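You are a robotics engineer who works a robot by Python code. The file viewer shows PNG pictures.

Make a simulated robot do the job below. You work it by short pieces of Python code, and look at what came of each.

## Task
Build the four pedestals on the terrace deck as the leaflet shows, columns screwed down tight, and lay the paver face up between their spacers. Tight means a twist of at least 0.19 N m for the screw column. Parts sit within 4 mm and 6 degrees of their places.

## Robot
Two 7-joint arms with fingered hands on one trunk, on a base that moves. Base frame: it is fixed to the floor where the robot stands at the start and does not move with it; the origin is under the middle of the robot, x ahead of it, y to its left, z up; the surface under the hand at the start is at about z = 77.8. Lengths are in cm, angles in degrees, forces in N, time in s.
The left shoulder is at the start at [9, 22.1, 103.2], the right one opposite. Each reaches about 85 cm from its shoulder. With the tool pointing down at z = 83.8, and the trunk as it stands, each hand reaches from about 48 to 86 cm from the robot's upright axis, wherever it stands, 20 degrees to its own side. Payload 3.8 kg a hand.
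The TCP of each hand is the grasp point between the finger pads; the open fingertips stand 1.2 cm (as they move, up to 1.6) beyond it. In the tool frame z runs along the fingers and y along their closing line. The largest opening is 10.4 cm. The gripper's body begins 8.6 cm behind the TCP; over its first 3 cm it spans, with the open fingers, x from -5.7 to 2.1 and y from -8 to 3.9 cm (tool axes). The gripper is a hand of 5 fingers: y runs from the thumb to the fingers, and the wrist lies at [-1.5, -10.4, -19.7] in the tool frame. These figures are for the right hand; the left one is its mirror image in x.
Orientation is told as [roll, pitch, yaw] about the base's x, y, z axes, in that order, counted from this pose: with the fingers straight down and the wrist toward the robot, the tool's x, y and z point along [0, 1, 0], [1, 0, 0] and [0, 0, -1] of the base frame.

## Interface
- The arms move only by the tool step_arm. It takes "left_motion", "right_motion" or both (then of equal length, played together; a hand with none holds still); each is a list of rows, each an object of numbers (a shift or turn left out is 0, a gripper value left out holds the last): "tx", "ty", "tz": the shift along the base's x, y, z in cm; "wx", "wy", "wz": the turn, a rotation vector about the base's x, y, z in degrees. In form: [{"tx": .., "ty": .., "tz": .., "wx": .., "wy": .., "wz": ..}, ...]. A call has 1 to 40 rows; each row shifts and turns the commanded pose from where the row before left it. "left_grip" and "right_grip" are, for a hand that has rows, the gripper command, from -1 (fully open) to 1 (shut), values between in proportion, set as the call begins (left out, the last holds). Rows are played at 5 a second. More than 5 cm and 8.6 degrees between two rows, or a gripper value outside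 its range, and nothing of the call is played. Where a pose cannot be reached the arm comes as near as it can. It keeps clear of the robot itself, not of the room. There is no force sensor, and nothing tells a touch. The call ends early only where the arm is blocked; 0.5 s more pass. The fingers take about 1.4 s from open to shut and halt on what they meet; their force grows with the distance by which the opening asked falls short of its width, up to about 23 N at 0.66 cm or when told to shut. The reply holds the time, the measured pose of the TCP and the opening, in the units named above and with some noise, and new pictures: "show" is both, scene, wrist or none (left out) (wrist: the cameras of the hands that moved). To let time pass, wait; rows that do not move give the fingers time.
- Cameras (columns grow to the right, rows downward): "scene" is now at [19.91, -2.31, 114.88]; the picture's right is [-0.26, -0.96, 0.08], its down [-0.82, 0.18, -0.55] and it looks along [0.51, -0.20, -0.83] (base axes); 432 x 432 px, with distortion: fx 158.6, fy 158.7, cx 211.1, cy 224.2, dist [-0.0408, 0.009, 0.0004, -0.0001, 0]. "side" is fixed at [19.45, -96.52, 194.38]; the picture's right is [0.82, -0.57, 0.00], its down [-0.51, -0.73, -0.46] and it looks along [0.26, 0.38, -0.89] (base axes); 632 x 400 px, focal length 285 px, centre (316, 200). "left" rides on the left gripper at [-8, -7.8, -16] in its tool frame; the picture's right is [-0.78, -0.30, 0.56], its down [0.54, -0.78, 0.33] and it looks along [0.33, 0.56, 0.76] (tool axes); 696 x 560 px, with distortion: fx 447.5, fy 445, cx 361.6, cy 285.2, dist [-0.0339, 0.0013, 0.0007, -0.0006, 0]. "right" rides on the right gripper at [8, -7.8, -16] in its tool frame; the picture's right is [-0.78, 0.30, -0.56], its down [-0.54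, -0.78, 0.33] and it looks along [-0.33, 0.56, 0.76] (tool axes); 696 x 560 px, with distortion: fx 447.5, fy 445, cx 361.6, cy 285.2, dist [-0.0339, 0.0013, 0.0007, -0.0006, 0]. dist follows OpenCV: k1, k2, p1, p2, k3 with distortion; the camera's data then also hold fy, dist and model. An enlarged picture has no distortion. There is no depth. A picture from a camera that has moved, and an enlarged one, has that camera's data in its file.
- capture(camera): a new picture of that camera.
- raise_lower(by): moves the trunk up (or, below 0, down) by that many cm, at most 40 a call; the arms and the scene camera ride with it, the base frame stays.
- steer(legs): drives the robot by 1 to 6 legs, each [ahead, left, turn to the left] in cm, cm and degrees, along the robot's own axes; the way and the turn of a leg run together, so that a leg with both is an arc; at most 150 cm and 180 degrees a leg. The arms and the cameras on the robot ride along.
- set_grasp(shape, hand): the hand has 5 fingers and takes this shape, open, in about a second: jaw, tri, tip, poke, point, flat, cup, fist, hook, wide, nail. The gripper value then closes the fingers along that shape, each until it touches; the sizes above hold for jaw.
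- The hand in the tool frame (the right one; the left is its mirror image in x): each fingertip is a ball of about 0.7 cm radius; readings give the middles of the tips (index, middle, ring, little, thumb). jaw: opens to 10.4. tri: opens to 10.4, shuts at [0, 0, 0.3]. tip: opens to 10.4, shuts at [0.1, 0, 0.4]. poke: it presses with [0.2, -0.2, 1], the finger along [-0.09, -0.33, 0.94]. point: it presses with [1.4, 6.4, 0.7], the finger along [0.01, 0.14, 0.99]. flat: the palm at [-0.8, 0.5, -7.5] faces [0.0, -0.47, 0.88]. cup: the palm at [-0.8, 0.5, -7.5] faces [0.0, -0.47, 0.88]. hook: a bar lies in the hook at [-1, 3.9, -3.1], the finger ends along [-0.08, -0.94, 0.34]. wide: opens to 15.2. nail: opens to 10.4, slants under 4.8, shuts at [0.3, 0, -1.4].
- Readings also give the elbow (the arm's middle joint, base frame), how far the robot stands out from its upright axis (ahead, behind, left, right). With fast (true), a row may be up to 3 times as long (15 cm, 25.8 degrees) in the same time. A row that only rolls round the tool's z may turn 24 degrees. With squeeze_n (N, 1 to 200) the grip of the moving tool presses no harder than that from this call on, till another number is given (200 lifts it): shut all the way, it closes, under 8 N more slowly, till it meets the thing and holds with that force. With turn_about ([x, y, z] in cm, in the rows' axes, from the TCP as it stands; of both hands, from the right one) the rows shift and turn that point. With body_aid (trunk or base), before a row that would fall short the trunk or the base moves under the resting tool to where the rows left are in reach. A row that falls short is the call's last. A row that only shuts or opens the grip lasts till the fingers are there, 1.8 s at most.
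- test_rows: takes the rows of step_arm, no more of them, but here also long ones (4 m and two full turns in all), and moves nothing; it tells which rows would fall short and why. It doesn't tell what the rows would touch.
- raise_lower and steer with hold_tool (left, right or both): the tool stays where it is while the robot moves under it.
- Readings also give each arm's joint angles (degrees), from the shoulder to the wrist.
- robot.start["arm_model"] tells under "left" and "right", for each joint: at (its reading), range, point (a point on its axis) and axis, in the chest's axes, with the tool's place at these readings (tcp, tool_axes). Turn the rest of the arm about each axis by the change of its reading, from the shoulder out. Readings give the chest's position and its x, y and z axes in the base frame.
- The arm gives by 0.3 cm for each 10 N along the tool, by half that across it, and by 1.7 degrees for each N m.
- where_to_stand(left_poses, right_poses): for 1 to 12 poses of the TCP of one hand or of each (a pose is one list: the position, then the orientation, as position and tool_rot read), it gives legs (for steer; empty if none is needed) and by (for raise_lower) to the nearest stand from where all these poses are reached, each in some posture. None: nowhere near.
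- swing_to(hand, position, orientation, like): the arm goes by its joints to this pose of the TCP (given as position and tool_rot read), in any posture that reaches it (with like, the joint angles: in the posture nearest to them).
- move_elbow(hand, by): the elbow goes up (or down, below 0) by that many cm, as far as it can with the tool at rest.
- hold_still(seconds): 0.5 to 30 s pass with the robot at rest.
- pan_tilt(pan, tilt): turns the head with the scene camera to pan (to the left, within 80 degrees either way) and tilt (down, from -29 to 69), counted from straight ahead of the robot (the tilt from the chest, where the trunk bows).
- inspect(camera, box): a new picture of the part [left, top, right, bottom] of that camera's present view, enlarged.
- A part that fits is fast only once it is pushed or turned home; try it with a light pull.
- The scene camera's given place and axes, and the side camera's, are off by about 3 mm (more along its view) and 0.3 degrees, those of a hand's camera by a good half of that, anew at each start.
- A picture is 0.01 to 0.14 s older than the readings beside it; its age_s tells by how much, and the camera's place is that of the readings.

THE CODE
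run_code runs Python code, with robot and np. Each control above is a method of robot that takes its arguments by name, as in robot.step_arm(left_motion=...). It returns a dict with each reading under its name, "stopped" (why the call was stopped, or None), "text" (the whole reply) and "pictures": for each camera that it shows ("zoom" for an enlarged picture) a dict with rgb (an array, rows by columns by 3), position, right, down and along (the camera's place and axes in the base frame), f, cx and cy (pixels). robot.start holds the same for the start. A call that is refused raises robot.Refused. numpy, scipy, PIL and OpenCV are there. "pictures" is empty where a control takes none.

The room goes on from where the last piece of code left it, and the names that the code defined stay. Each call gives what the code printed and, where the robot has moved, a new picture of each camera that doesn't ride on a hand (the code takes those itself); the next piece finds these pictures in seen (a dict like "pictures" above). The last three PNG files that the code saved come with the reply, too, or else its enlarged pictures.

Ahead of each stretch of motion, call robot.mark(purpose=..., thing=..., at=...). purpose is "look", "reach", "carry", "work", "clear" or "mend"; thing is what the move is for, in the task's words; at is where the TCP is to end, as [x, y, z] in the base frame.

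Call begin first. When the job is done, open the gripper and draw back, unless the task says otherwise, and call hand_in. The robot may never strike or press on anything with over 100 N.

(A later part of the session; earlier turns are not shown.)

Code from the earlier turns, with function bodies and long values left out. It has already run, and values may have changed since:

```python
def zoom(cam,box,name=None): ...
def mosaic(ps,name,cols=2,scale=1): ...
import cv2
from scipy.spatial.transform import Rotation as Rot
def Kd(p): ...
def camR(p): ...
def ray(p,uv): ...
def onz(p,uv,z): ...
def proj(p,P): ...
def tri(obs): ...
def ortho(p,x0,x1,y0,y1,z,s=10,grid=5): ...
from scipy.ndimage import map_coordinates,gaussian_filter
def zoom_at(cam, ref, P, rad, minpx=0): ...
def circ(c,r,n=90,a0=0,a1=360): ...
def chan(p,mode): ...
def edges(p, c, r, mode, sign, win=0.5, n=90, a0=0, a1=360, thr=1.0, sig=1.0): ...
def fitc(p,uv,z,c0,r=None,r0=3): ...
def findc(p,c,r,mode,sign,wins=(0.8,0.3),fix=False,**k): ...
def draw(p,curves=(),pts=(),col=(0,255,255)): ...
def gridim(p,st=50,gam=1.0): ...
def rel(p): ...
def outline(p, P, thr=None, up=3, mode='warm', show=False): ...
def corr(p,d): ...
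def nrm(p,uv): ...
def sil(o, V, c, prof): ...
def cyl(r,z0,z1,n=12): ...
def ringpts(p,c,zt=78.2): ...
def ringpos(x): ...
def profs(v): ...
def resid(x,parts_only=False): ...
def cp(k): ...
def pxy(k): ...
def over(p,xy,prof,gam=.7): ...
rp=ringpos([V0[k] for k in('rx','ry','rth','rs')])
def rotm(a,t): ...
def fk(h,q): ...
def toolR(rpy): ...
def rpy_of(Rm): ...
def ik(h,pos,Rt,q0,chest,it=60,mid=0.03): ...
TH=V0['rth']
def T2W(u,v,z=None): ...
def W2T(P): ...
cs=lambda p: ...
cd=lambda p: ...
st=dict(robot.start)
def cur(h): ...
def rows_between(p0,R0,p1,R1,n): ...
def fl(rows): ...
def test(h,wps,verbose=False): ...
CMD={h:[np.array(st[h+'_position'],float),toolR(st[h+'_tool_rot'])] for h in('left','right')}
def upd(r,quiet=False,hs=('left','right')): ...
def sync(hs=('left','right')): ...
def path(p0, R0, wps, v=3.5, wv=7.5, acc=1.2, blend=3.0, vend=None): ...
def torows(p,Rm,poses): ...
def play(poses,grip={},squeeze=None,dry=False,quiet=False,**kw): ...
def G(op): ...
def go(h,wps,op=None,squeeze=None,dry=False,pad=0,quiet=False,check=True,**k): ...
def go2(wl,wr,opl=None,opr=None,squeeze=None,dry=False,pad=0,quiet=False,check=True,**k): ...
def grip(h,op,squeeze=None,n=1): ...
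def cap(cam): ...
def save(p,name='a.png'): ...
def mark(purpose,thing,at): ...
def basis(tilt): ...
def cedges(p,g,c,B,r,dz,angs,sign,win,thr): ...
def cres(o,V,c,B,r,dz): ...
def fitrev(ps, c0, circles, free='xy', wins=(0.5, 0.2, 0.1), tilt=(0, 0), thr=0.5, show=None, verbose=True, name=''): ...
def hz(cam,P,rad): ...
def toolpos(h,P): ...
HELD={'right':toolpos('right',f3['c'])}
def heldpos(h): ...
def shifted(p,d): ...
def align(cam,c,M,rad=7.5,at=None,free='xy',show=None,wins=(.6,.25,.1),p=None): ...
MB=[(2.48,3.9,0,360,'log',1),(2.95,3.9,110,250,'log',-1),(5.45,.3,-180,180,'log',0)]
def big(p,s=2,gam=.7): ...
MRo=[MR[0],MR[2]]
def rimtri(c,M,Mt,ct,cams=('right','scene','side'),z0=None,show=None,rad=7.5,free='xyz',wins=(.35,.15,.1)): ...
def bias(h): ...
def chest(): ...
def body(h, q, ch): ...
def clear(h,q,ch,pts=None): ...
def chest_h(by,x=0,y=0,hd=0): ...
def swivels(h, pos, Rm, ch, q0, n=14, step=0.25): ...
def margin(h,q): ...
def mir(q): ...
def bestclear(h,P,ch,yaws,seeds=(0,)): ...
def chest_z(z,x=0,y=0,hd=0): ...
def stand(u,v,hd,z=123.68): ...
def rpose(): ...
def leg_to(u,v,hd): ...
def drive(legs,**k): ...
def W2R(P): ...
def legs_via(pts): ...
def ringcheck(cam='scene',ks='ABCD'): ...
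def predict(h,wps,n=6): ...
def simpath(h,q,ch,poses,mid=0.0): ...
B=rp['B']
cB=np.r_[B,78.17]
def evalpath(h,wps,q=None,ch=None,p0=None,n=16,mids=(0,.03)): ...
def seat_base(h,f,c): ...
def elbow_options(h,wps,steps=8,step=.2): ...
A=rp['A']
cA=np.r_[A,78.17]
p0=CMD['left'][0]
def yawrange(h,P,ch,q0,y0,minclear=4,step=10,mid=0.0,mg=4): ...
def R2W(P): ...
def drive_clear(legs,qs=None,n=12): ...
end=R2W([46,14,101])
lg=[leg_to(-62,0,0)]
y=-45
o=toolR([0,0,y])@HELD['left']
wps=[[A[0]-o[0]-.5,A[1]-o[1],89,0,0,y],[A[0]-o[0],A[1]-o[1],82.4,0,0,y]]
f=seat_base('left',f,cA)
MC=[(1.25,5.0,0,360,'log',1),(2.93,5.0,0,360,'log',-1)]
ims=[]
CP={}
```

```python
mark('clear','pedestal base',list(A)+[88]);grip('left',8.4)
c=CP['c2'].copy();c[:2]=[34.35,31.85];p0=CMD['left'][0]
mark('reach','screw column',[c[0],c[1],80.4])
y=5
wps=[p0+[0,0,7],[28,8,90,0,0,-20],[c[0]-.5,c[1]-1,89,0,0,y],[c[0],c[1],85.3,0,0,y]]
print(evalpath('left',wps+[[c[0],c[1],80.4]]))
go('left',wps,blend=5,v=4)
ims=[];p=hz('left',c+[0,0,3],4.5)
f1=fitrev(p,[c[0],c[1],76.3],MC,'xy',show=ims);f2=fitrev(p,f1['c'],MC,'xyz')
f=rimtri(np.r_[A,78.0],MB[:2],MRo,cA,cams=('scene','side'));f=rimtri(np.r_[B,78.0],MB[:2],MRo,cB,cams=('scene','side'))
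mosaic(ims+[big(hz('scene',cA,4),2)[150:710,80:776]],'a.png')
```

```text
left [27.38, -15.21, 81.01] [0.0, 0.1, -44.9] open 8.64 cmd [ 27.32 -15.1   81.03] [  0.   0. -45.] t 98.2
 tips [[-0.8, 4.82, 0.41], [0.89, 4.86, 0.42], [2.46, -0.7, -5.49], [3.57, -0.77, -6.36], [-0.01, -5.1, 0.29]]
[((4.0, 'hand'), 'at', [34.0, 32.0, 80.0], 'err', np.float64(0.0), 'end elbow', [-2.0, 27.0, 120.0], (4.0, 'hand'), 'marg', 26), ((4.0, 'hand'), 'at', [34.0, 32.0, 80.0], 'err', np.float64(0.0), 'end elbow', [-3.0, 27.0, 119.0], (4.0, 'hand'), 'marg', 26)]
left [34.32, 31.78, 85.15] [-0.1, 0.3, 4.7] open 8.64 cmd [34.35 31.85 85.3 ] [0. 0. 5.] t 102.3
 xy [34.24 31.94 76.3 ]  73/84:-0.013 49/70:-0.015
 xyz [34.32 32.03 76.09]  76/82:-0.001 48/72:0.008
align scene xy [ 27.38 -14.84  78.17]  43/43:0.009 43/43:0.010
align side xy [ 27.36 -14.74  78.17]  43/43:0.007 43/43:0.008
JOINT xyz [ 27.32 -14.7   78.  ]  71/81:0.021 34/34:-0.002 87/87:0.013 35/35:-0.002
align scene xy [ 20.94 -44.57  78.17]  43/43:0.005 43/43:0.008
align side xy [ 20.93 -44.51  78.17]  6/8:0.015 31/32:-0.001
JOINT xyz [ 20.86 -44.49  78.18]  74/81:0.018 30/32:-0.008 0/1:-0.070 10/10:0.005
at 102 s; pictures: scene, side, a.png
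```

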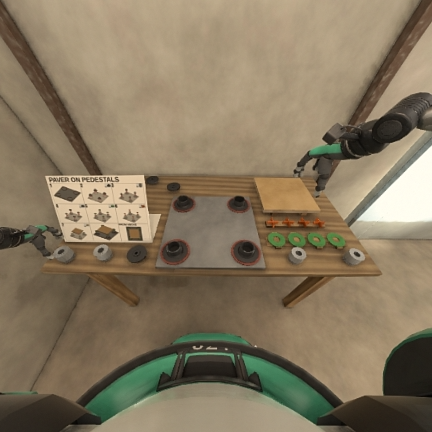

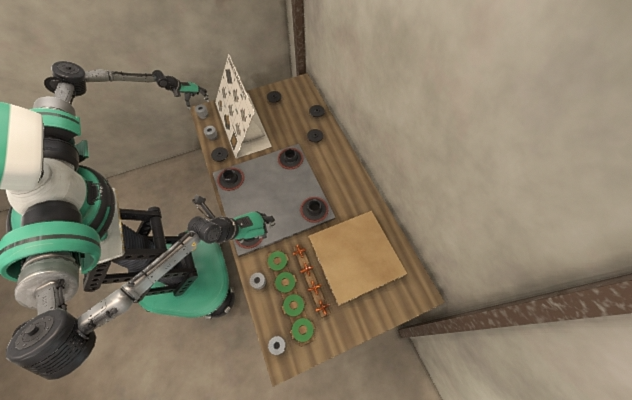

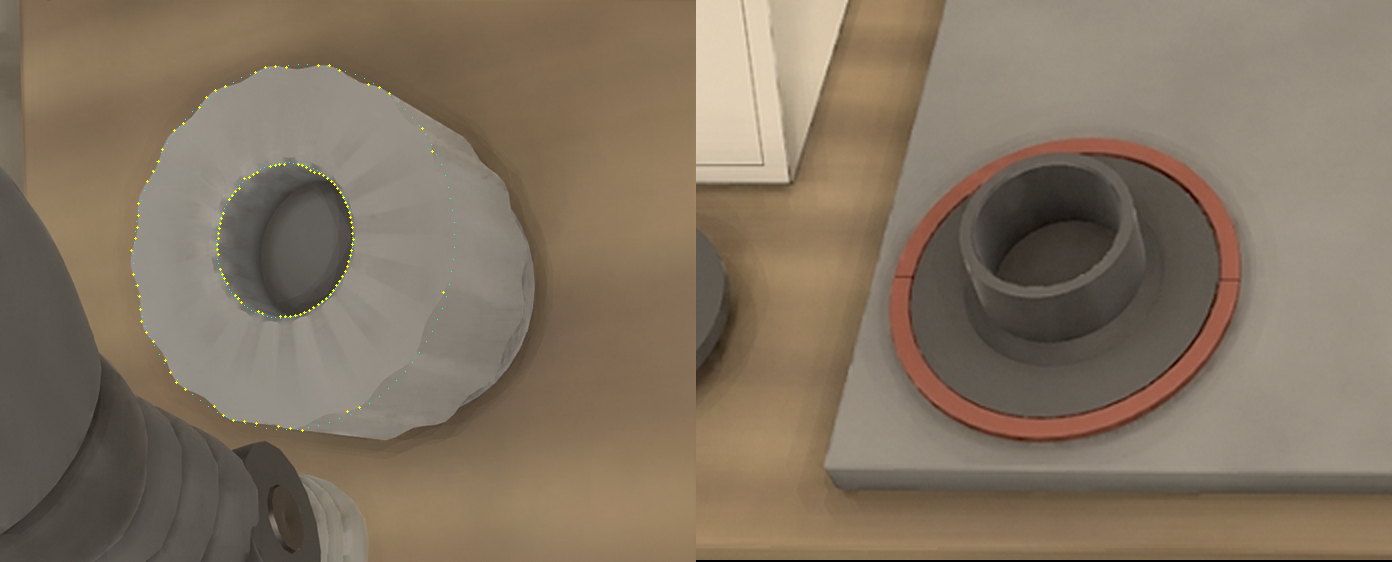

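```python
c=np.array([34.3,31.95,76.3])
go('left',[np.r_[c[:2],80.5]])
grip('left',0,squeeze=200,n=2)
p=hz('left',c+[0,0,3],4.5);ims=[]
f3=fitrev(p,c,MC,'xy',show=ims);fitrev(p,f3['c'],MC,'xyzt');HELD['left']=toolpos('left',f3['c']);print(HELD)
y=TH+55;o=toolR([0,0,y])@HELD['left'];p0=CMD['left'][0]
wps=[p0+[0,0,8],[29,8,91,0,0,25],[A[0]-o[0],A[1]-o[1]+1,90,0,0,y],[A[0]-o[0],A[1]-o[1],87.0,0,0,y]]
print(evalpath('left',wps))
p,Rm=CMD['left'];print(test('left',[list(wps[0])+[0,0,5]]+wps[1:]+[wps[-1][:2]+[85.5,0,0,y-k] for k in(0,70,140,200)]))
mosaic(ims)  if False else save(ims[0])
```

```text
left [34.41, 31.7, 80.51] [-0.1, 0.3, 4.7] open 8.64 cmd [34.3  31.95 80.5 ] [0. 0. 5.] t 103.8
left [34.37, 31.81, 80.62] [-0.1, 0.3, 4.7] open 5.39 cmd [34.3  31.95 80.5 ] [0. 0. 5.] t 105.9
 tips [[-0.88, 2.9, 0.43], [0.81, 3.08, 0.38], [2.46, -0.7, -5.49], [3.7, -0.88, -6.15], [0.0, -4.01, 0.2]]
 xy [34.01 31.84 76.3 ]  74/87:-0.012 19/36:-0.002
 xyzt [34.07 31.91 76.15] [-0.1  0.1] 75/83:-0.001 19/29:0.007
{'right': array([ 0.06916647, -0.1719671 ,  3.07600536]), 'left': array([ 0.0678198 , -0.33569976,  4.32170517])}
[((5.8, 'hand'), 'at', [34.0, 32.0, 84.0], 'err', np.float64(0.0), 'end elbow', [11.0, 11.0, 114.0], (9.2, 'hand'), 'marg', 13), ((5.8, 'hand'), 'at', [34.0, 32.0, 84.0], 'err', np.float64(0.0), 'end elbow', [10.0, 11.0, 110.0], (9.2, 'hand'), 'marg', 9)]
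every row is in reach
at 106 s; pictures: scene, side, a.png
```

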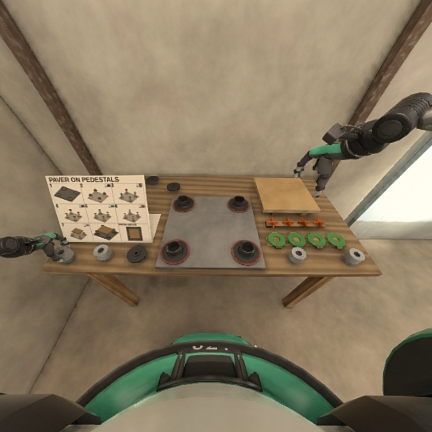

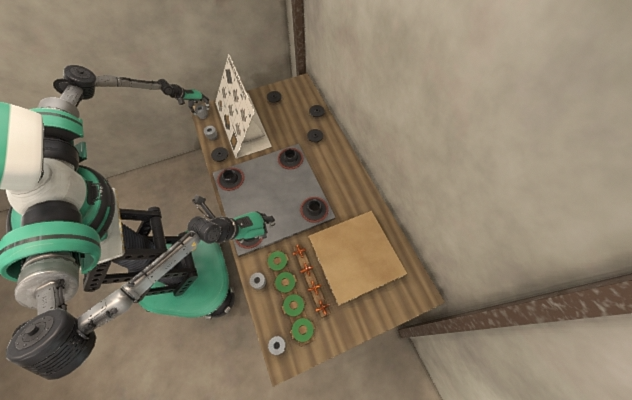

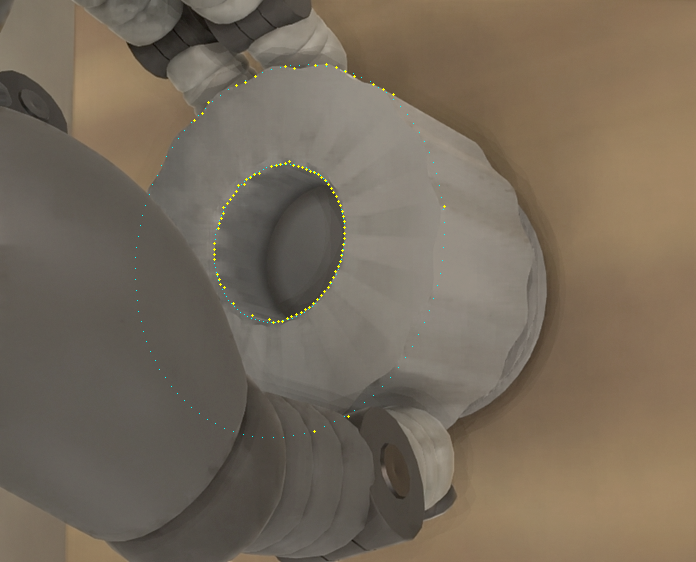

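```python
mark('carry','screw column',list(A)+[85.5])
BASE={'A':np.array([27.33,-14.72,77.98])}
go('left',wps,blend=5,v=4,acc=.9)
print(st['left_joint angles'],st['left_fingertips'])
def coltri(h,k,c0,free='xyz',cams=None,show=None,M=None,wins=(.4,.15,.1)):
    ct=np.r_[rp[k],78.17]
    PS=[align(cam,ct,MRo,at=ct+[0,0,(c0[2]+5-78.17)/2],free='xy',rad=8) for cam in (cams or (h,'scene','side'))]
    return fitrev(PS,c0,M or MC,free,wins=wins,show=show,name='JOINT')
ims=[]
f=coltri('left','A',heldpos('left'),show=ims);fitrev(f['ps'],f['c'],MC,'xyzt');print(toolpos('left',f['c']))
fb=fitrev(f['ps'],BASE['A'],MB[:2],'xy')
mosaic(ims+[hz('left',heldpos('left')+[0,0,2],5)],'a.png')
```

```text
left [27.75, -14.57, 86.91] [0.2, -0.2, 42.2] open 4.33 cmd [ 27.67 -14.55  87.  ] [ 0.   0.  42.8] t 110.1
[71.3, 36.5, -92.5, 103.6, 38.1, -100.5, 123.6] [[-0.86, 2.71, 0.45], [0.87, 2.79, 0.4], [2.61, -0.42, -6.55], [3.73, -0.61, -7.13], [-0.04, -3.7, 0.32]]
align left xy [ 27.38 -14.88  78.17]  9/24:0.052 40/43:0.009
align scene xy [ 27.32 -14.87  78.17]  25/28:0.019 43/43:0.004
align side xy [ 27.35 -14.79  78.17]  26/28:0.013 43/43:0.004
JOINT xyz [ 27.22 -14.61  82.73]  72/80:-0.018 20/34:0.000 77/79:-0.002 22/42:-0.019 40/47:-0.001 32/42:0.007
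 xyzt [ 27.34 -14.62  82.73] [-0.2 -1.3] 70/80:-0.012 23/37:-0.008 76/78:-0.007 15/44:-0.033 38/51:-0.003 34/44:0.011
[ 0.31368835 -0.43282549  4.17553114]
 xy [ 27.31 -14.69  77.98]  34/42:0.002 1/4:0.015 34/38:0.001 7/9:-0.008 36/41:0.005 3/4:-0.024
at 110 s; pictures: scene, side, a.png
```

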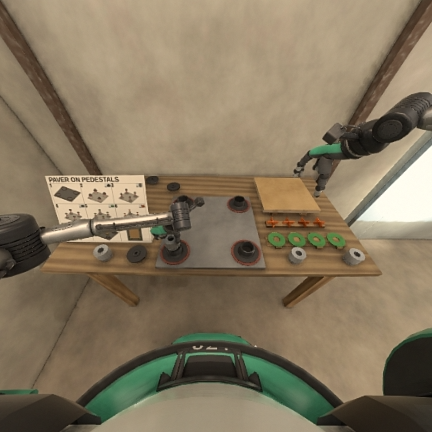

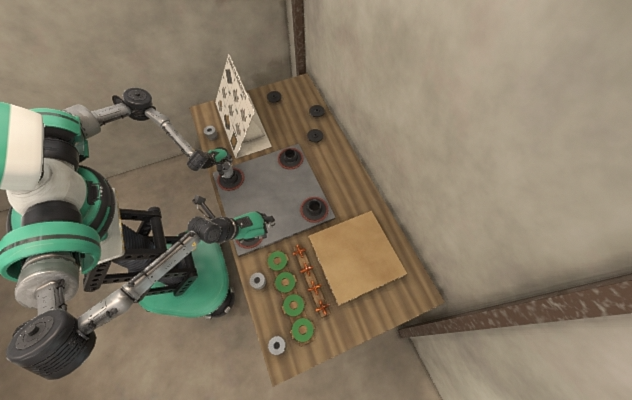

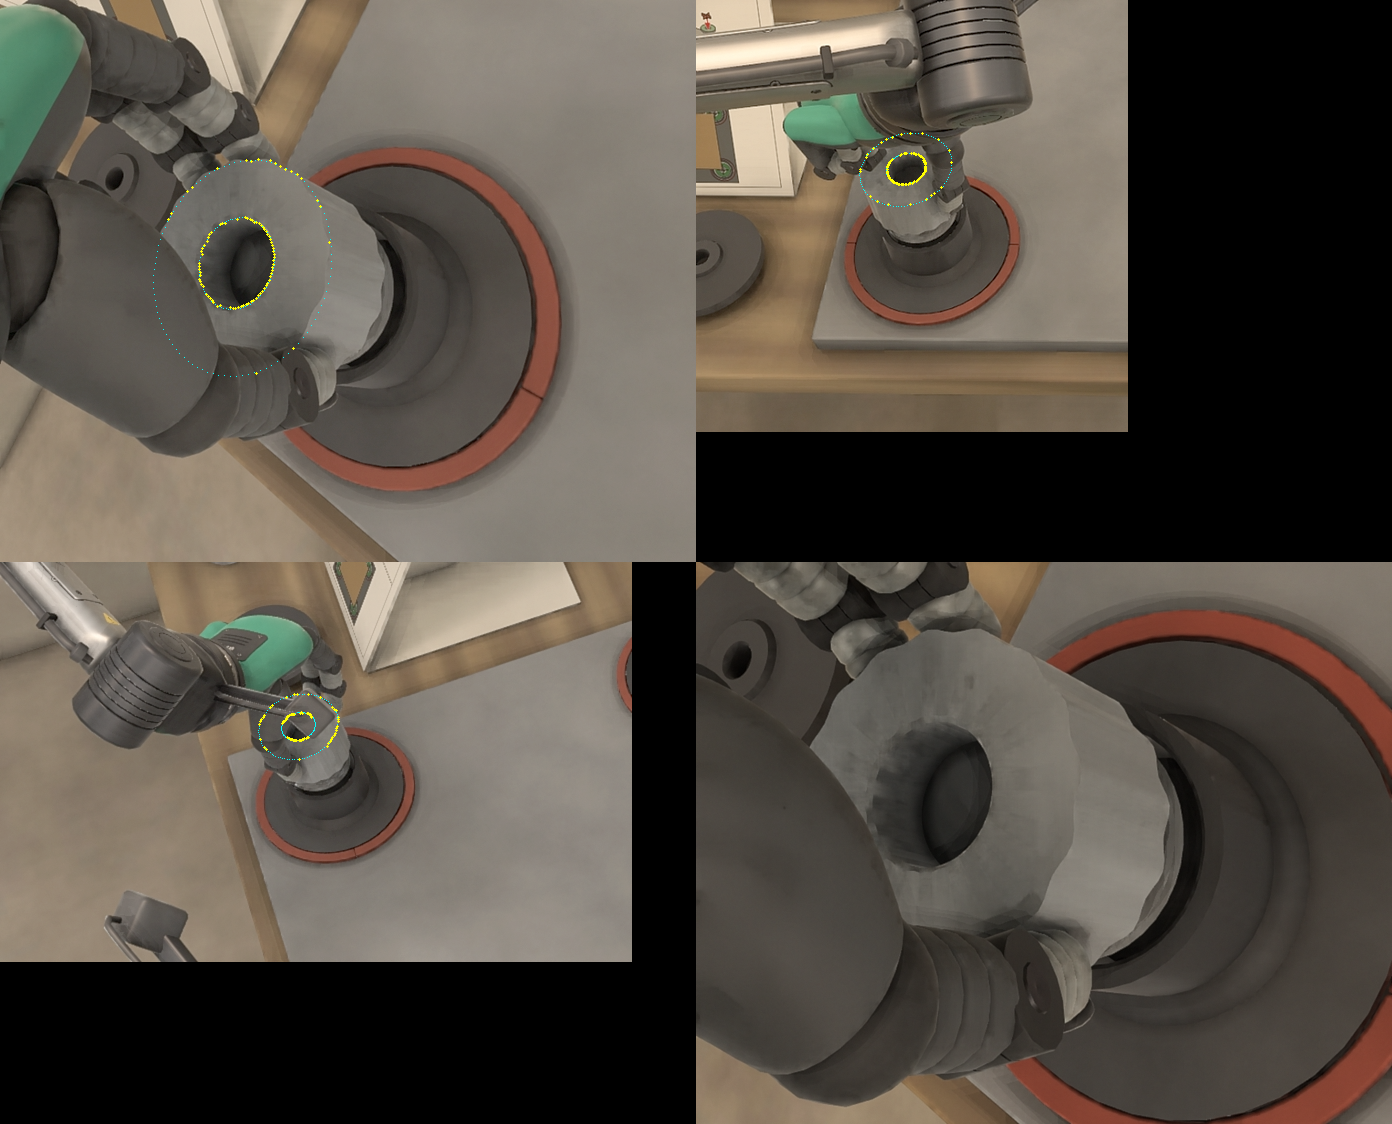

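```python
MC2=MC+[(2.93,1.7,115,245,'log',-1)]
ims=[];f=fitrev(f['ps'],f['c'],MC2,'xyzt',wins=(.25,.12,.1),show=ims)
d=fb['c'][:2]-f['c'][:2];print(d,toolpos('left',f['c']))
p0=CMD['left'][0]
go('left',[p0+[d[0],d[1],-.3],p0+[d[0],d[1],-1.5]],v=.6,acc=.4,blend=.15)
f=coltri('left','A',f['c']+[d[0],d[1],-1.3],M=MC,show=ims);print(toolpos('left',f['c']))
mosaic([ims[0],ims[3],big(hz('scene',np.r_[A,82],4),2)[150:710,80:776],big(hz('side',np.r_[A,82],4),3)[320:880,600:1296]],'a.png')
```

```text
xyzt [ 27.28 -14.62  82.73] [-0.1 -0.7] 66/81:-0.013 22/38:0.001 15/24:-0.014 81/82:-0.004 17/44:-0.010 18/24:0.008 38/45:-0.005 31/44:0.011 28/30:0.019
[ 0.02880834 -0.06998833] [ 0.26266662 -0.39832214  4.17655004]
left [27.8, -14.77, 86.04] [-0.1, -0.2, 42.9] open 4.33 cmd [ 27.7  -14.62  85.5 ] [ 0.   0.  42.8] t 111.2
align left xy [ 27.37 -15.04  78.17]  15/20:0.033 43/43:0.007
align scene xy [ 27.32 -14.86  78.17]  25/25:0.016 43/43:0.004
align side xy [ 27.35 -14.78  78.17]  27/28:0.012 42/42:0.004
JOINT xyz [ 27.35 -14.81  81.96]  63/77:-0.017 24/40:0.006 80/80:-0.007 15/29:-0.020 33/46:-0.005 28/36:-0.005
[ 0.28528355 -0.3755119   4.08269993]
at 111 s; pictures: scene, side, a.png
```

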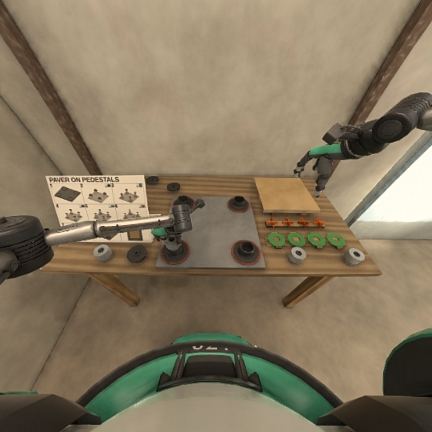

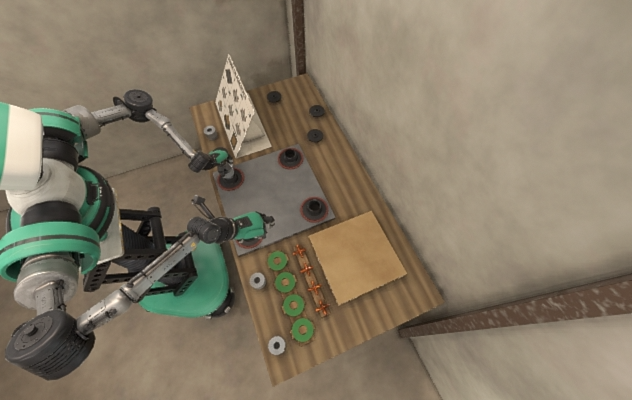

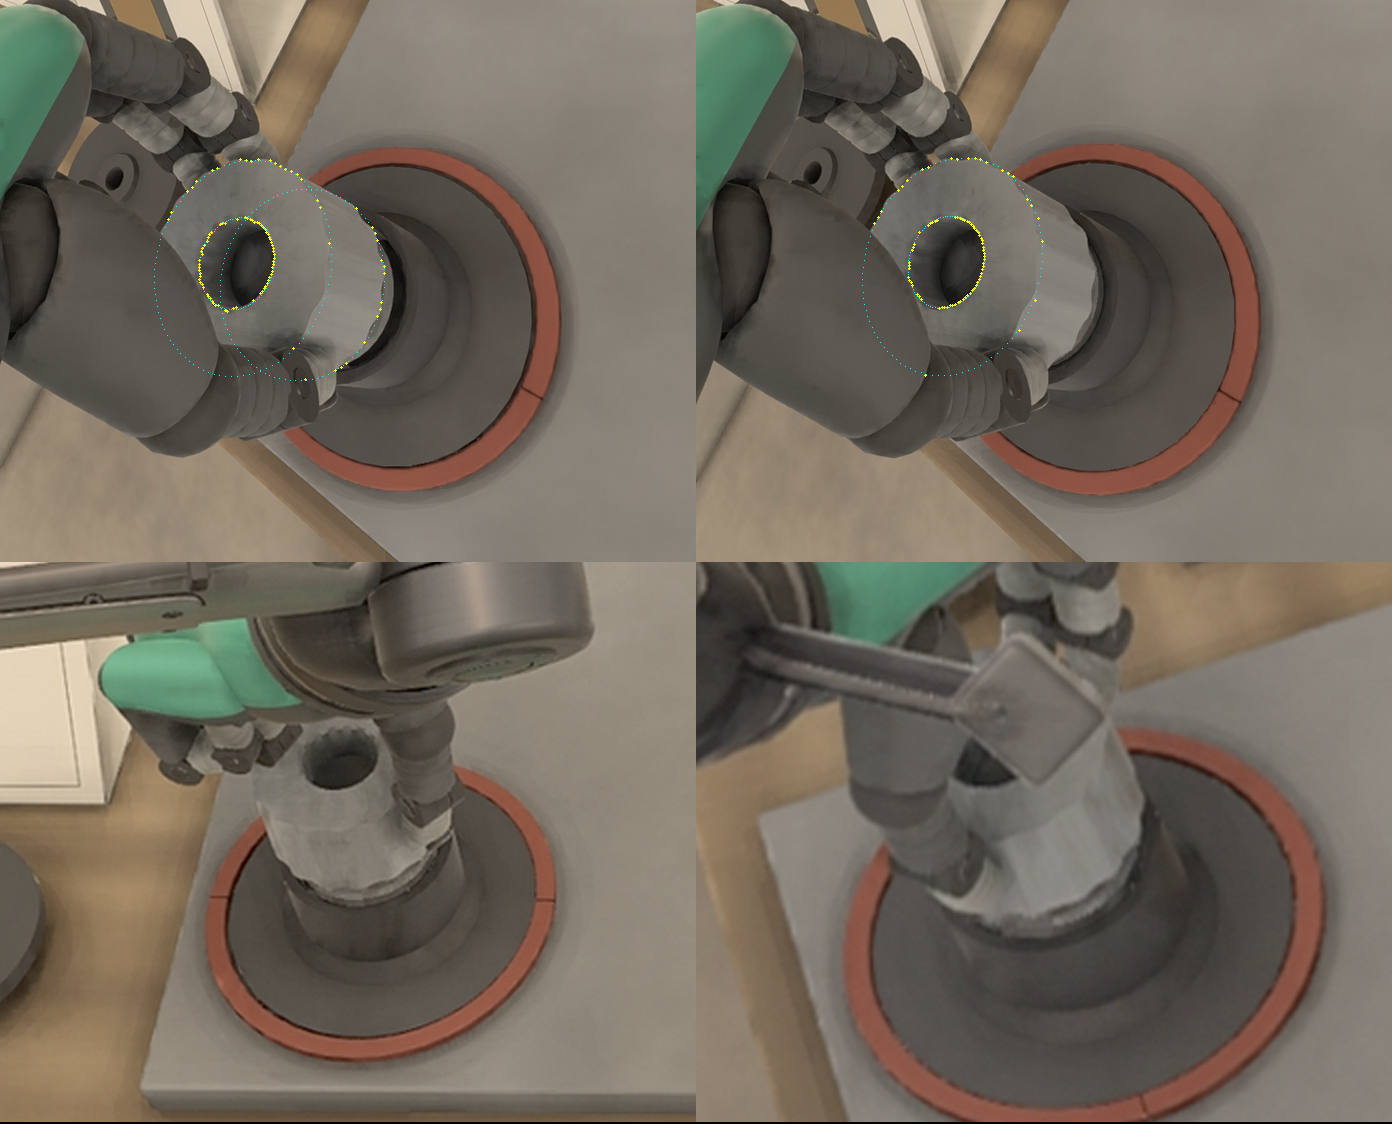

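```python
def twist(h,ang,dz=0,off=(0,0),rate=8.4,op=None,squeeze=None,dxy=(0,0),quiet=False,dry=False):
    p0,R0_=CMD[h];o=R0_@[off[0],off[1],0];c=p0+o
    n=int(np.ceil(abs(ang)/rate))+2;w=np.ones(n);w[0]=w[-1]=.35;w[1]=w[-2]=.75;s=np.cumsum(w)/w.sum();ps=[]
    for t in s:
        Q=Rot.from_euler('z',ang*t,degrees=True).as_matrix();ps.append((c-Q@o+np.array([dxy[0],dxy[1],dz])*t,Q@R0_))
    return play({h:ps},{} if op is None else {h:G(op)},squeeze,dry,quiet)
mark('work','screw column',list(A)+[85.5])
go('left',[CMD['left'][0]+[0,0,.17]],quiet=True)
pre=hz('left',np.r_[A,82],7.5)
twist('left',-100,-.05,(.12,-.4))
ims=[];f=coltri('left','A',np.r_[A,81.85],M=MC,show=ims);print(toolpos('left',f['c']),st['left_fingertips'])
mosaic([ims[0],big(hz('scene',np.r_[A,82],4),2)[150:710,80:776]],'a.png')
```

```text
left [27.5, -15.49, 85.97] [0.1, -0.2, -57.3] open 4.34 cmd [ 27.44 -15.21  85.62] [  0.    0.  -57.2] t 114.9
align left xy [ 27.32 -14.76  78.17]  14/21:0.026 40/43:0.004
align scene xy [ 27.34 -14.87  78.17]  30/30:0.013 43/43:0.005
align side xy [ 27.35 -14.77  78.17]  25/27:0.007 43/43:0.001
JOINT xyz [ 27.44 -14.87  81.86]  72/82:-0.015 22/41:-0.024 76/79:0.001 30/46:-0.033 56/58:-0.011 28/43:-0.022
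[ 0.27755075 -0.57424058  4.11337928] [[-0.84, 2.59, 0.44], [0.79, 2.72, 0.41], [2.61, -0.42, -6.55], [3.73, -0.61, -7.13], [-0.2, -3.79, 0.25]]
at 115 s; pictures: scene, side, a.png
```

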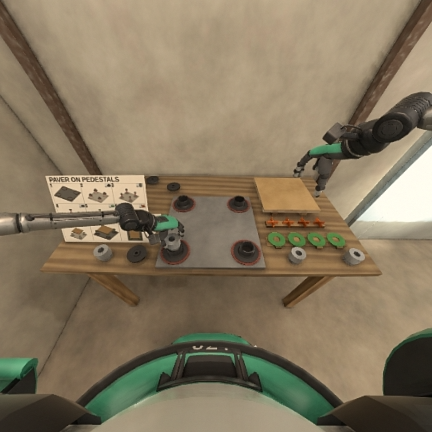

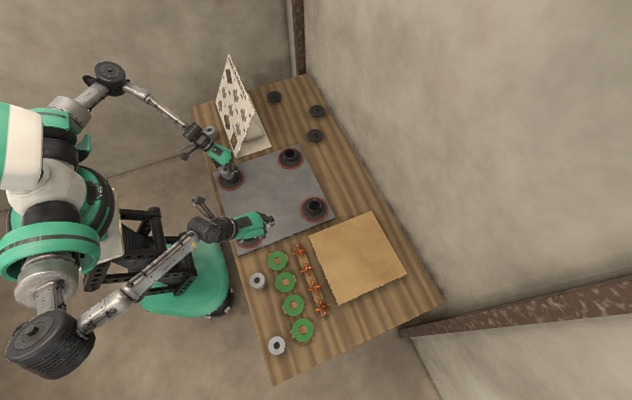

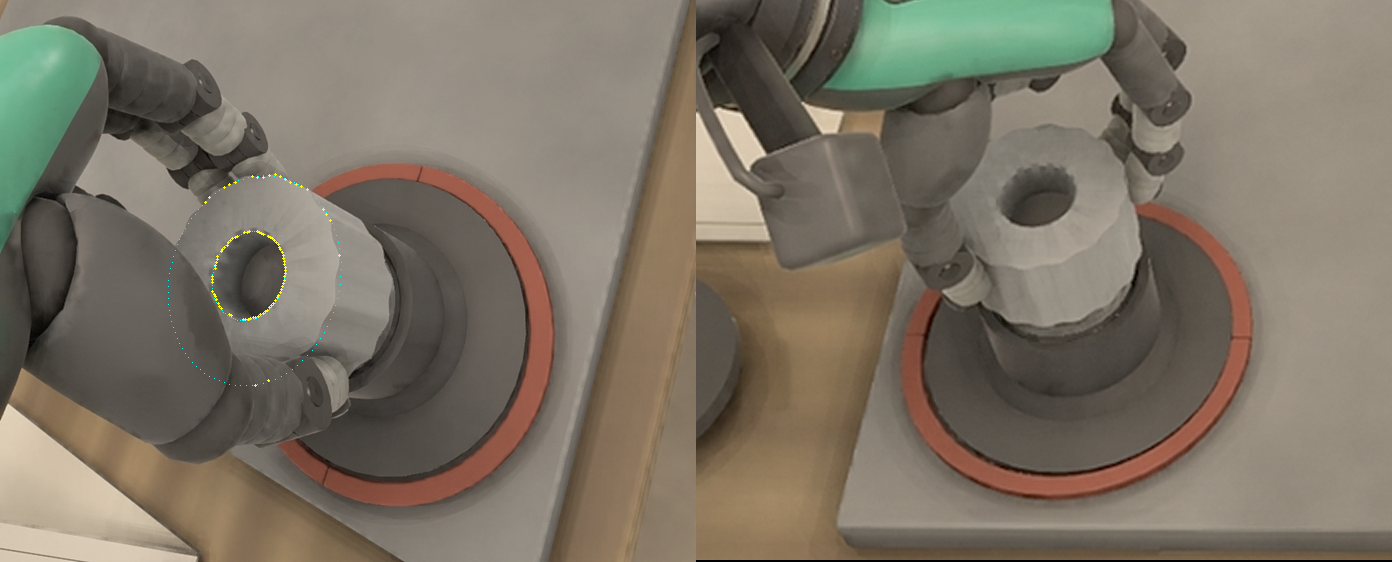

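```python
def polar(p,c,r0,r1,z0,z1,nr=40,na=720):
    a=np.radians(np.arange(na)*360/na);r=np.linspace(r0,r1,nr);z=np.linspace(z0,z1,nr)
    P=np.stack([c[0]+np.outer(r,np.cos(a)),c[1]+np.outer(r,np.sin(a)),np.outer(z,np.ones(na))],-1)
    uv=proj(p,P.reshape(-1,3)).astype(np.float32)
    return cv2.remap(np.ascontiguousarray(p['rgb']),uv[:,0].reshape(nr,na),uv[:,1].reshape(nr,na),cv2.INTER_LINEAR)
def enh(im,g=14):
    x=np.log(im.astype(float).mean(2)+4);x=gaussian_filter(x,1.2)-gaussian_filter(x,(10,25),mode=('nearest','wrap'))
    return np.clip(128+x*128*g,0,255).astype(np.uint8)[...,None].repeat(3,2)
pa=align('left',cA,MRo,p=pre);now=f['ps'][0]
rows_=[]
for p in(pa,now,f['ps'][1]):
    im=polar(p,A,3.6,5.4,78.4,78.3,60,1440);rows_+=[im,enh(im)]
save(np.vstack(rows_),'a.png')
fb=fitrev(f['ps'],BASE['A'],[(5.45,.3,0,360,'log',0),(2.95,3.9,110,250,'log',-1)],'xyzt',wins=(.15,.1))
fc=fitrev(f['ps'],f['c'],MC2,'xyzt',wins=(.2,.1))
save(big(hz('left',np.r_[A,80]+[-2,-2,0],3),1),'b.png')
```

```text
align left xy [ 27.36 -15.04  78.17]  16/20:0.027 43/43:0.004
 xyzt [ 27.22 -14.72  78.06] [ 0.7 -0.9] 44/61:-0.011 2/7:0.060 39/49:0.010 4/4:0.016 30/45:0.005 5/7:-0.008
 xyzt [ 27.32 -14.99  81.85] [-1.3  1.3] 76/82:-0.002 28/46:-0.020 12/23:-0.018 85/88:0.001 40/51:-0.024 21/27:-0.021 57/59:-0.005 32/45:-0.012 9/16:-0.030
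at 115 s; pictures: a.png, b.png
```

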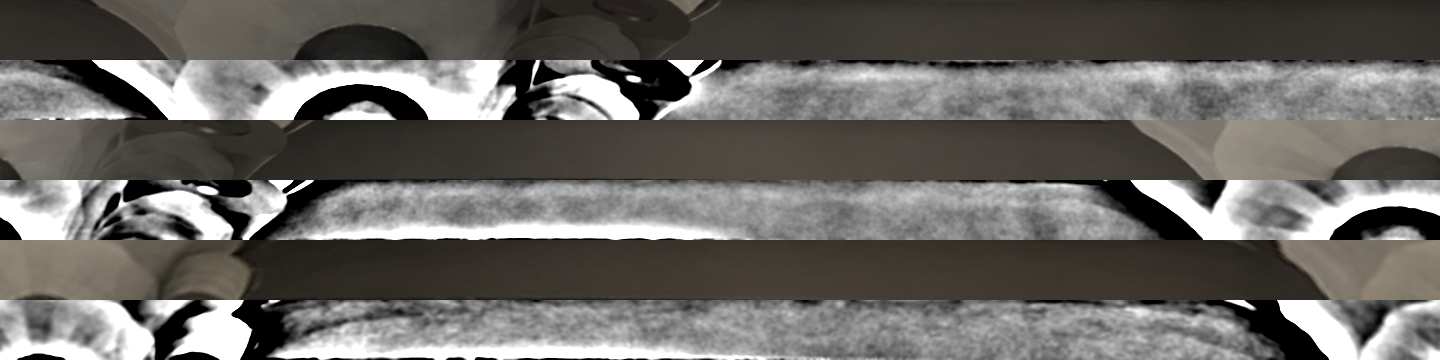

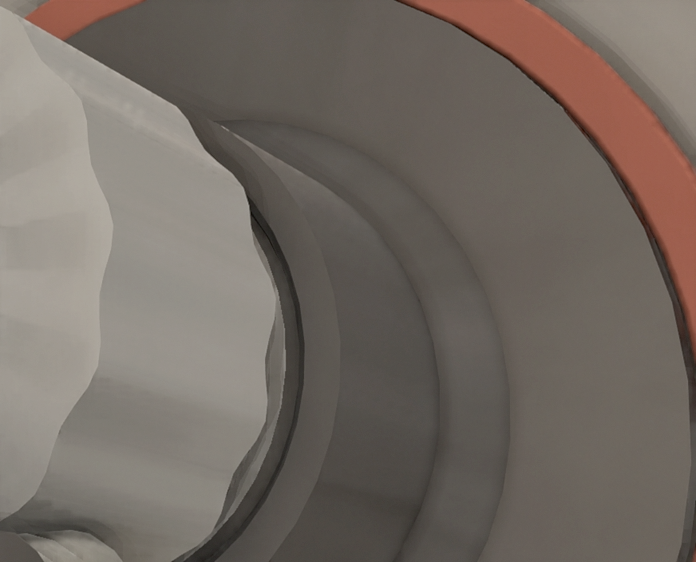

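```python
twist('left',-105,-.1,(.15,-.48),dxy=(-.05,.08))
print(st['left_joint angles'])
ims=[];f=coltri('left','A',np.r_[A,81.75],M=MC,show=ims);print(toolpos('left',f['c']),st['left_fingertips'])
fc=fitrev(f['ps'],f['c'],MC2,'xyzt',wins=(.2,.1))
mosaic([ims[0],big(hz('scene',np.r_[A,82],4),2)[150:710,80:776]],'a.png')
```

```text
left [26.83, -14.76, 85.85] [0.2, 0.0, -162.0] open 4.31 cmd [ 26.75 -14.65  85.52] [   0.     0.  -162.2] t 118.3
[80.6, 28.9, -101.1, 60.7, 121.0, -88.6, -123.5]
align left xy [ 27.69 -14.85  78.17]  17/19:0.010 43/43:0.003
align scene xy [ 27.34 -14.87  78.17]  27/30:0.015 43/43:0.007
align side xy [ 27.36 -14.77  78.17]  22/24:0.006 43/43:0.001
JOINT xyz [ 27.42 -14.82  81.72]  66/81:-0.016 22/40:-0.034 26/37:-0.020 24/34:-0.004 19/30:0.008 13/15:-0.001
[ 0.22769868 -0.53884676  4.13311512] [[-0.84, 2.59, 0.44], [0.79, 2.72, 0.41], [2.61, -0.42, -6.55], [3.73, -0.61, -7.13], [0.14, -3.8, 0.35]]
 xyzt [ 27.49 -14.79  81.69] [ 0.6 -0.9] 70/81:-0.008 28/44:-0.018 14/25:-0.045 21/30:-0.010 20/32:0.004 9/16:-0.009 22/33:0.002 10/12:-0.000 22/23:0.000
at 118 s; pictures: scene, side, a.png
```

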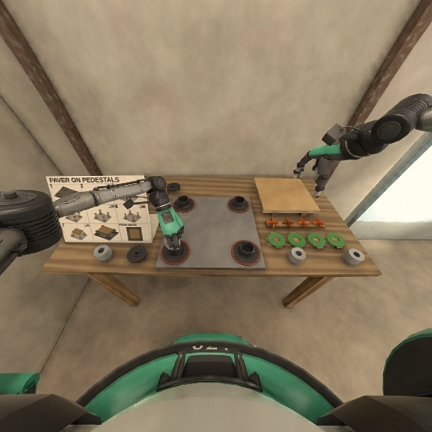

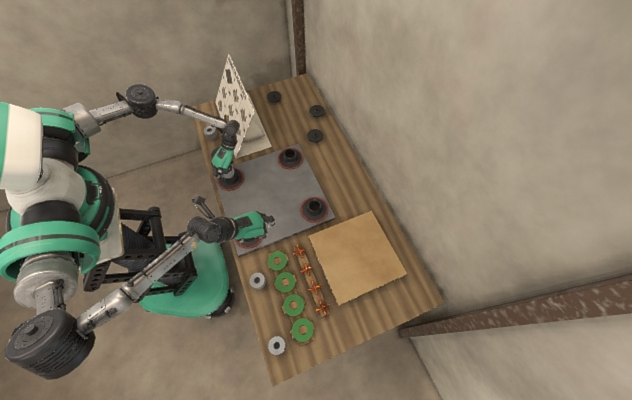

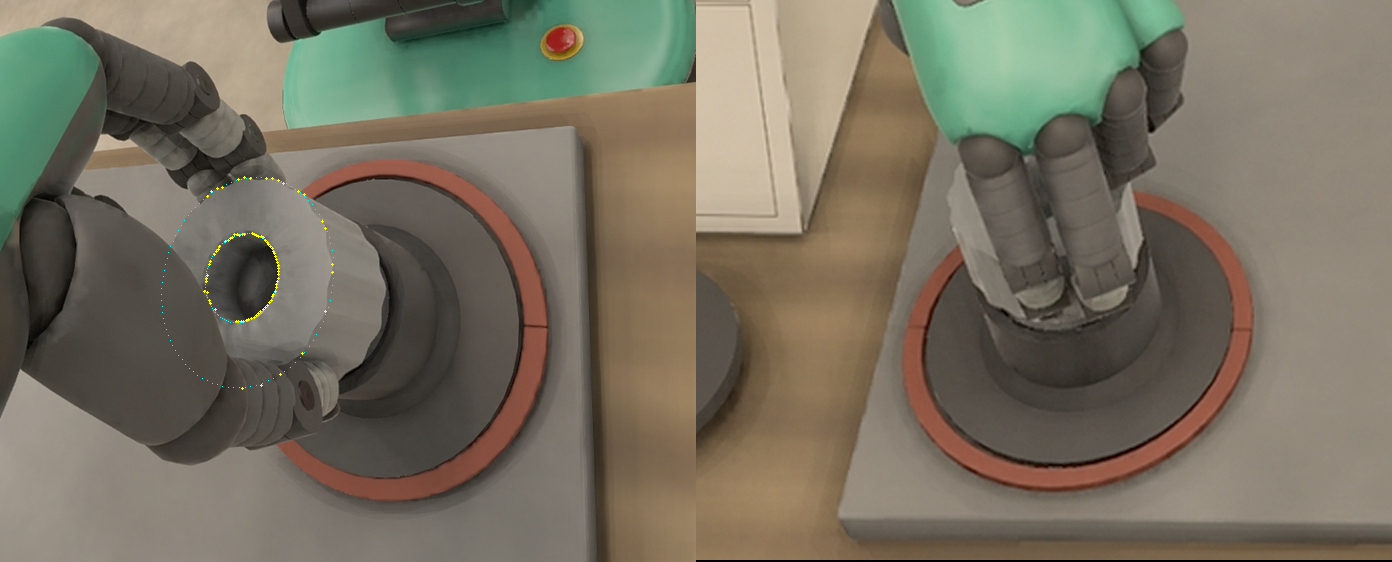

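```python
def roll(h,ang,rate,op=None,lead=0,quiet=True):
    # pure turns about the upright through the TCP
    n=int(np.ceil(abs(ang)/rate))+2;w=np.ones(n);w[0]=w[-1]=.3;w[1]=w[-2]=.75;s=np.cumsum(w)/w.sum()
    p0,R0_=CMD[h];ps=[(p0,R0_)]*lead+[(p0,Rot.from_euler('z',ang*t,degrees=True).as_matrix()@R0_) for t in s]
    return play({h:ps},{} if op is None else {h:G(op)},None,False,quiet)
def colz(h,k,z,show=None,cams=None):
    ct=np.r_[rp[k],78.17];PS=[]
    for cam in cams or (h,'scene','side'):
        p=hz(cam,ct+[0,0,(z+5-78.17)/2],8)
        try:
            f=fitrev(p,ct,MRo,'xy',wins=(.6,.25,.1),verbose=False);PS.append(shifted(p,ct-f['c']))
        except Exception: pass
    return fitrev(PS,np.r_[rp[k],z],MC,'xyz',wins=(.4,.15,.1),show=show,name='column')
def cycle(h,ctr,zt_,ang,press=.45,op=7.6,back=14,fwd=8.4):
    # zt_: TCP height for the new grip
    p0,R0_=CMD[h];zf=st[h+'_position'][2]
    play({h:[(np.r_[p0[:2],zf-.05],R0_)]*2+[(np.r_[(p0[:2]+ctr)/2,(zf+zt_)/2],R0_),(np.r_[ctr,zt_],R0_)]},{h:G(op)},check=False,quiet=True)
    o1=st[h+'_opening']
    roll(h,ang,back)
    play({h:[tuple(CMD[h])]},{h:1.0},check=False,quiet=True);o2=st[h+'_opening'];tips=st[h+'_fingertips']
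    p0,R0_=CMD[h];n=int(np.ceil(ang/fwd))+2;w=np.ones(n);w[0]=w[-1]=.35;w[1]=w[-2]=.75;s=np.cumsum(w)/w.sum()
    ps=[(p0+[0,0,-min(1,(i+1)/2)*(press-.15)-t*.4*ang/360],Rot.from_euler('z',-ang*t,degrees=True).as_matrix()@R0_) for i,t in enumerate(s)]
    play({h:ps})
    print('  open',o1,'regrip',o2,'tips',[tips[i] for i in(0,1,4)],'->',[st[h+'_fingertips'][i] for i in(0,1,4)],st[h+'_joint angles'])
ctr=np.array([27.32,-14.68])
cycle('left',ctr,85.75,205)
ims=[];f=colz('left','A',81.5,ims);print(toolpos('left',f['c']))
mosaic([ims[0],big(hz('scene',np.r_[A,82],4),2)[150:710,80:776]],'a.png')
```

```text
left [27.45, -14.79, 85.39] [-0.1, 0.0, -161.8] open 4.57 cmd [ 27.32 -14.68  85.22] [   0.     0.  -162.2] t 130.8
  open 7.57 regrip 5.1 tips [[-0.89, 3.21, 0.45], [0.89, 3.28, 0.2], [-0.05, -3.29, 0.3]] -> [[-0.89, 3.18, 0.38], [0.81, 3.2, 0.39], [-0.15, -3.3, 0.27]] [80.5, 27.1, -102.0, 57.3, 121.7, -88.9, -125.0]
column xyz [ 27.41 -14.83  81.5 ]  73/83:-0.014 28/46:-0.027 23/38:-0.021 22/31:0.000 24/35:-0.019 15/22:-0.000
[0.03447096 0.04724199 3.89366999]
at 131 s; pictures: scene, side, a.png
```

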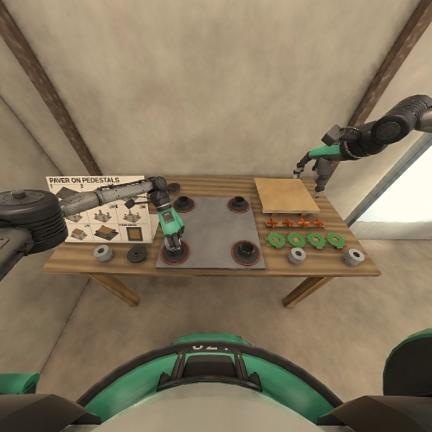

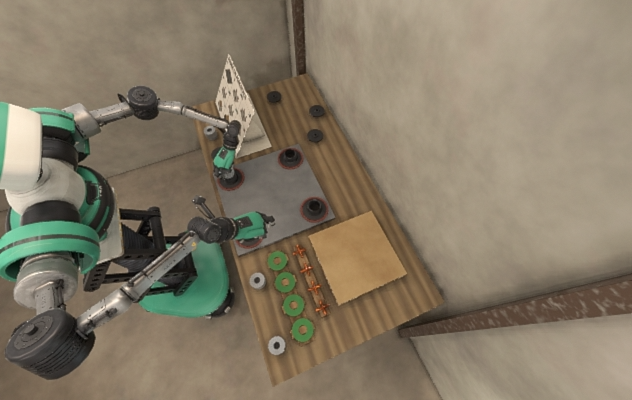

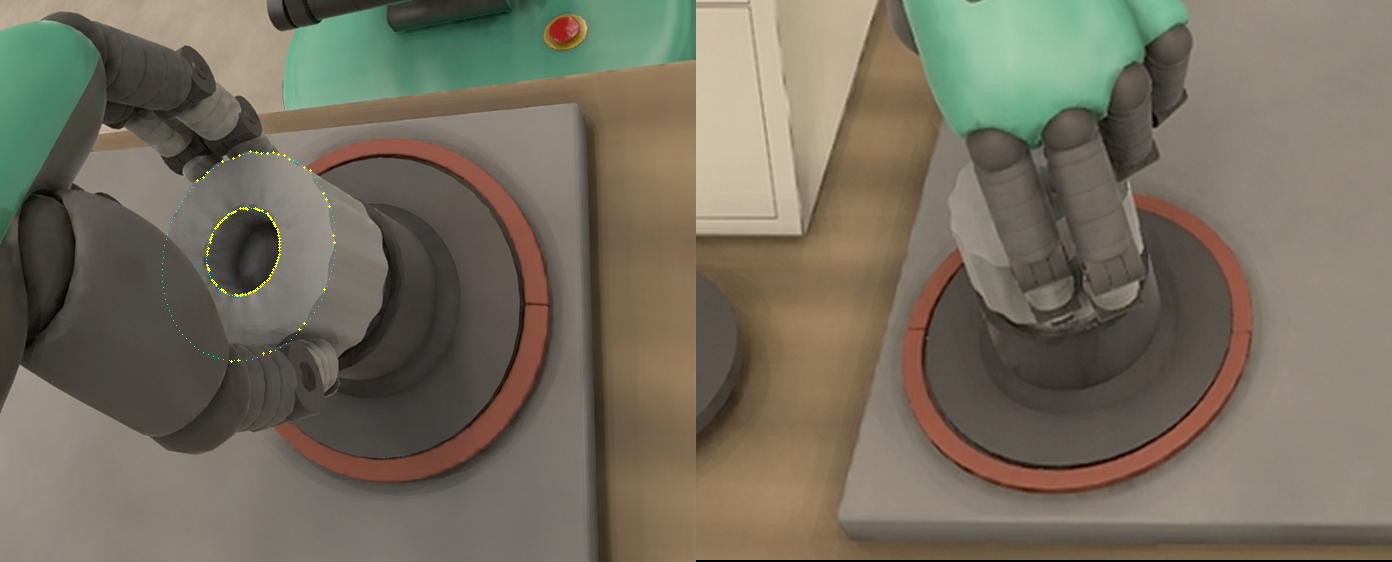

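```python
ctr=np.array([27.29,-14.63]);z=f['c'][2]
for i in range(5):
    cycle('left',ctr,z+4.1,205)
    ims=[];f=colz('left','A',z-.22,ims);dz=z-f['c'][2];z=f['c'][2];print('dz',round(dz,2),clear('left',st['left_joint angles'],chest()))
    if dz<.13 or z<80.5: break
mosaic([ims[0],big(hz('scene',np.r_[A,82],4),2)[150:710,80:776]],'a.png')
```

```text
left [27.33, -14.58, 85.12] [0.2, -0.1, -161.5] open 4.55 cmd [ 27.29 -14.63  85.07] [   0.     0.  -162.2] t 143.3
  open 7.7 regrip 4.99 tips [[-1.02, 3.07, 0.46], [0.79, 3.17, 0.46], [0.01, -3.47, 0.23]] -> [[-0.95, 2.99, 0.41], [0.83, 3.13, 0.43], [0.01, -3.47, 0.23]] [80.9, 27.6, -102.6, 58.1, 122.4, -88.3, -124.9]
column xyz [ 27.44 -14.76  81.33]  70/75:-0.004 24/45:-0.027 32/45:-0.020 21/36:0.032 14/25:-0.005 16/24:-0.008
dz 0.16 (7.0, 'wrist')
left [27.32, -14.91, 85.03] [-0.2, 0.1, -161.7] open 4.6 cmd [ 27.29 -14.63  84.9 ] [   0.     0.  -162.2] t 156.6
  open 7.66 regrip 5.01 tips [[-0.87, 3.01, 0.45], [0.99, 3.23, 0.34], [0.06, -3.42, 0.28]] -> [[-0.87, 3.01, 0.45], [0.89, 3.1, 0.4], [-0.1, -3.34, 0.3]] [80.9, 26.8, -103.5, 57.1, 122.8, -88.1, -125.3]
column xyz [ 27.41 -14.79  81.09]  67/77:-0.009 27/43:-0.026 26/33:-0.013 26/40:0.030 20/29:-0.014 15/18:-0.007
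dz 0.24 (6.9, 'wrist')
left [27.39, -14.74, 84.71] [0.2, 0.0, -161.3] open 4.49 cmd [ 27.29 -14.63  84.67] [   0.     0.  -162.2] t 170.4
  open 7.7 regrip 4.61 tips [[-0.91, 3.09, 0.4], [0.93, 3.08, 0.37], [0.02, -3.46, 0.25]] -> [[-1.0, 3.14, 0.43], [0.93, 3.08, 0.37], [0.02, -3.46, 0.25]] [80.0, 27.2, -101.8, 57.4, 121.5, -88.3, -124.8]
column xyz [ 27.36 -14.67  80.82]  59/88:-0.009 21/40:-0.046 26/34:-0.009 23/34:-0.023 23/33:0.003 11/26:-0.042
dz 0.27 (6.8, 'wrist')
left [27.47, -14.7, 84.49] [0.1, 0.2, -161.2] open 4.52 cmd [ 27.29 -14.63  84.4 ] [   0.     0.  -162.2] t 184.0
  open 7.63 regrip 4.71 tips [[-0.87, 3.18, 0.4], [0.86, 3.23, 0.37], [0.02, -3.29, 0.32]] -> [[-0.87, 3.18, 0.4], [0.86, 3.23, 0.37], [0.02, -3.29, 0.32]] [80.3, 26.8, -103.5, 56.7, 122.6, -87.3, -125.6]
column xyz [ 27.42 -14.75  80.62]  70/78:-0.016 27/42:-0.027 18/29:-0.014 28/37:0.015 19/26:0.003 10/19:-0.026
dz 0.21 (6.7, 'wrist')
left [27.42, -14.87, 84.17] [0.4, 0.0, -161.5] open 4.53 cmd [ 27.29 -14.63  84.19] [   0.     0.  -162.2] t 197.5
  open 7.8 regrip 5.1 tips [[-0.74, 3.22, 0.33], [0.88, 3.2, 0.4], [0.01, -3.4, 0.26]] -> [[-0.89, 3.07, 0.36], [0.86, 3.11, 0.27], [0.09, -3.3, 0.27]] [78.8, 26.8, -101.0, 56.3, 120.8, -88.1, -125.7]
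column xyz [ 27.44 -14.8   80.44]  68/76:-0.007 25/48:-0.029 19/24:-0.027 34/46:0.004 18/27:-0.034 16/22:-0.002
dz 0.18 (6.5, 'wrist')
at 197 s; pictures: scene, side, a.png
```

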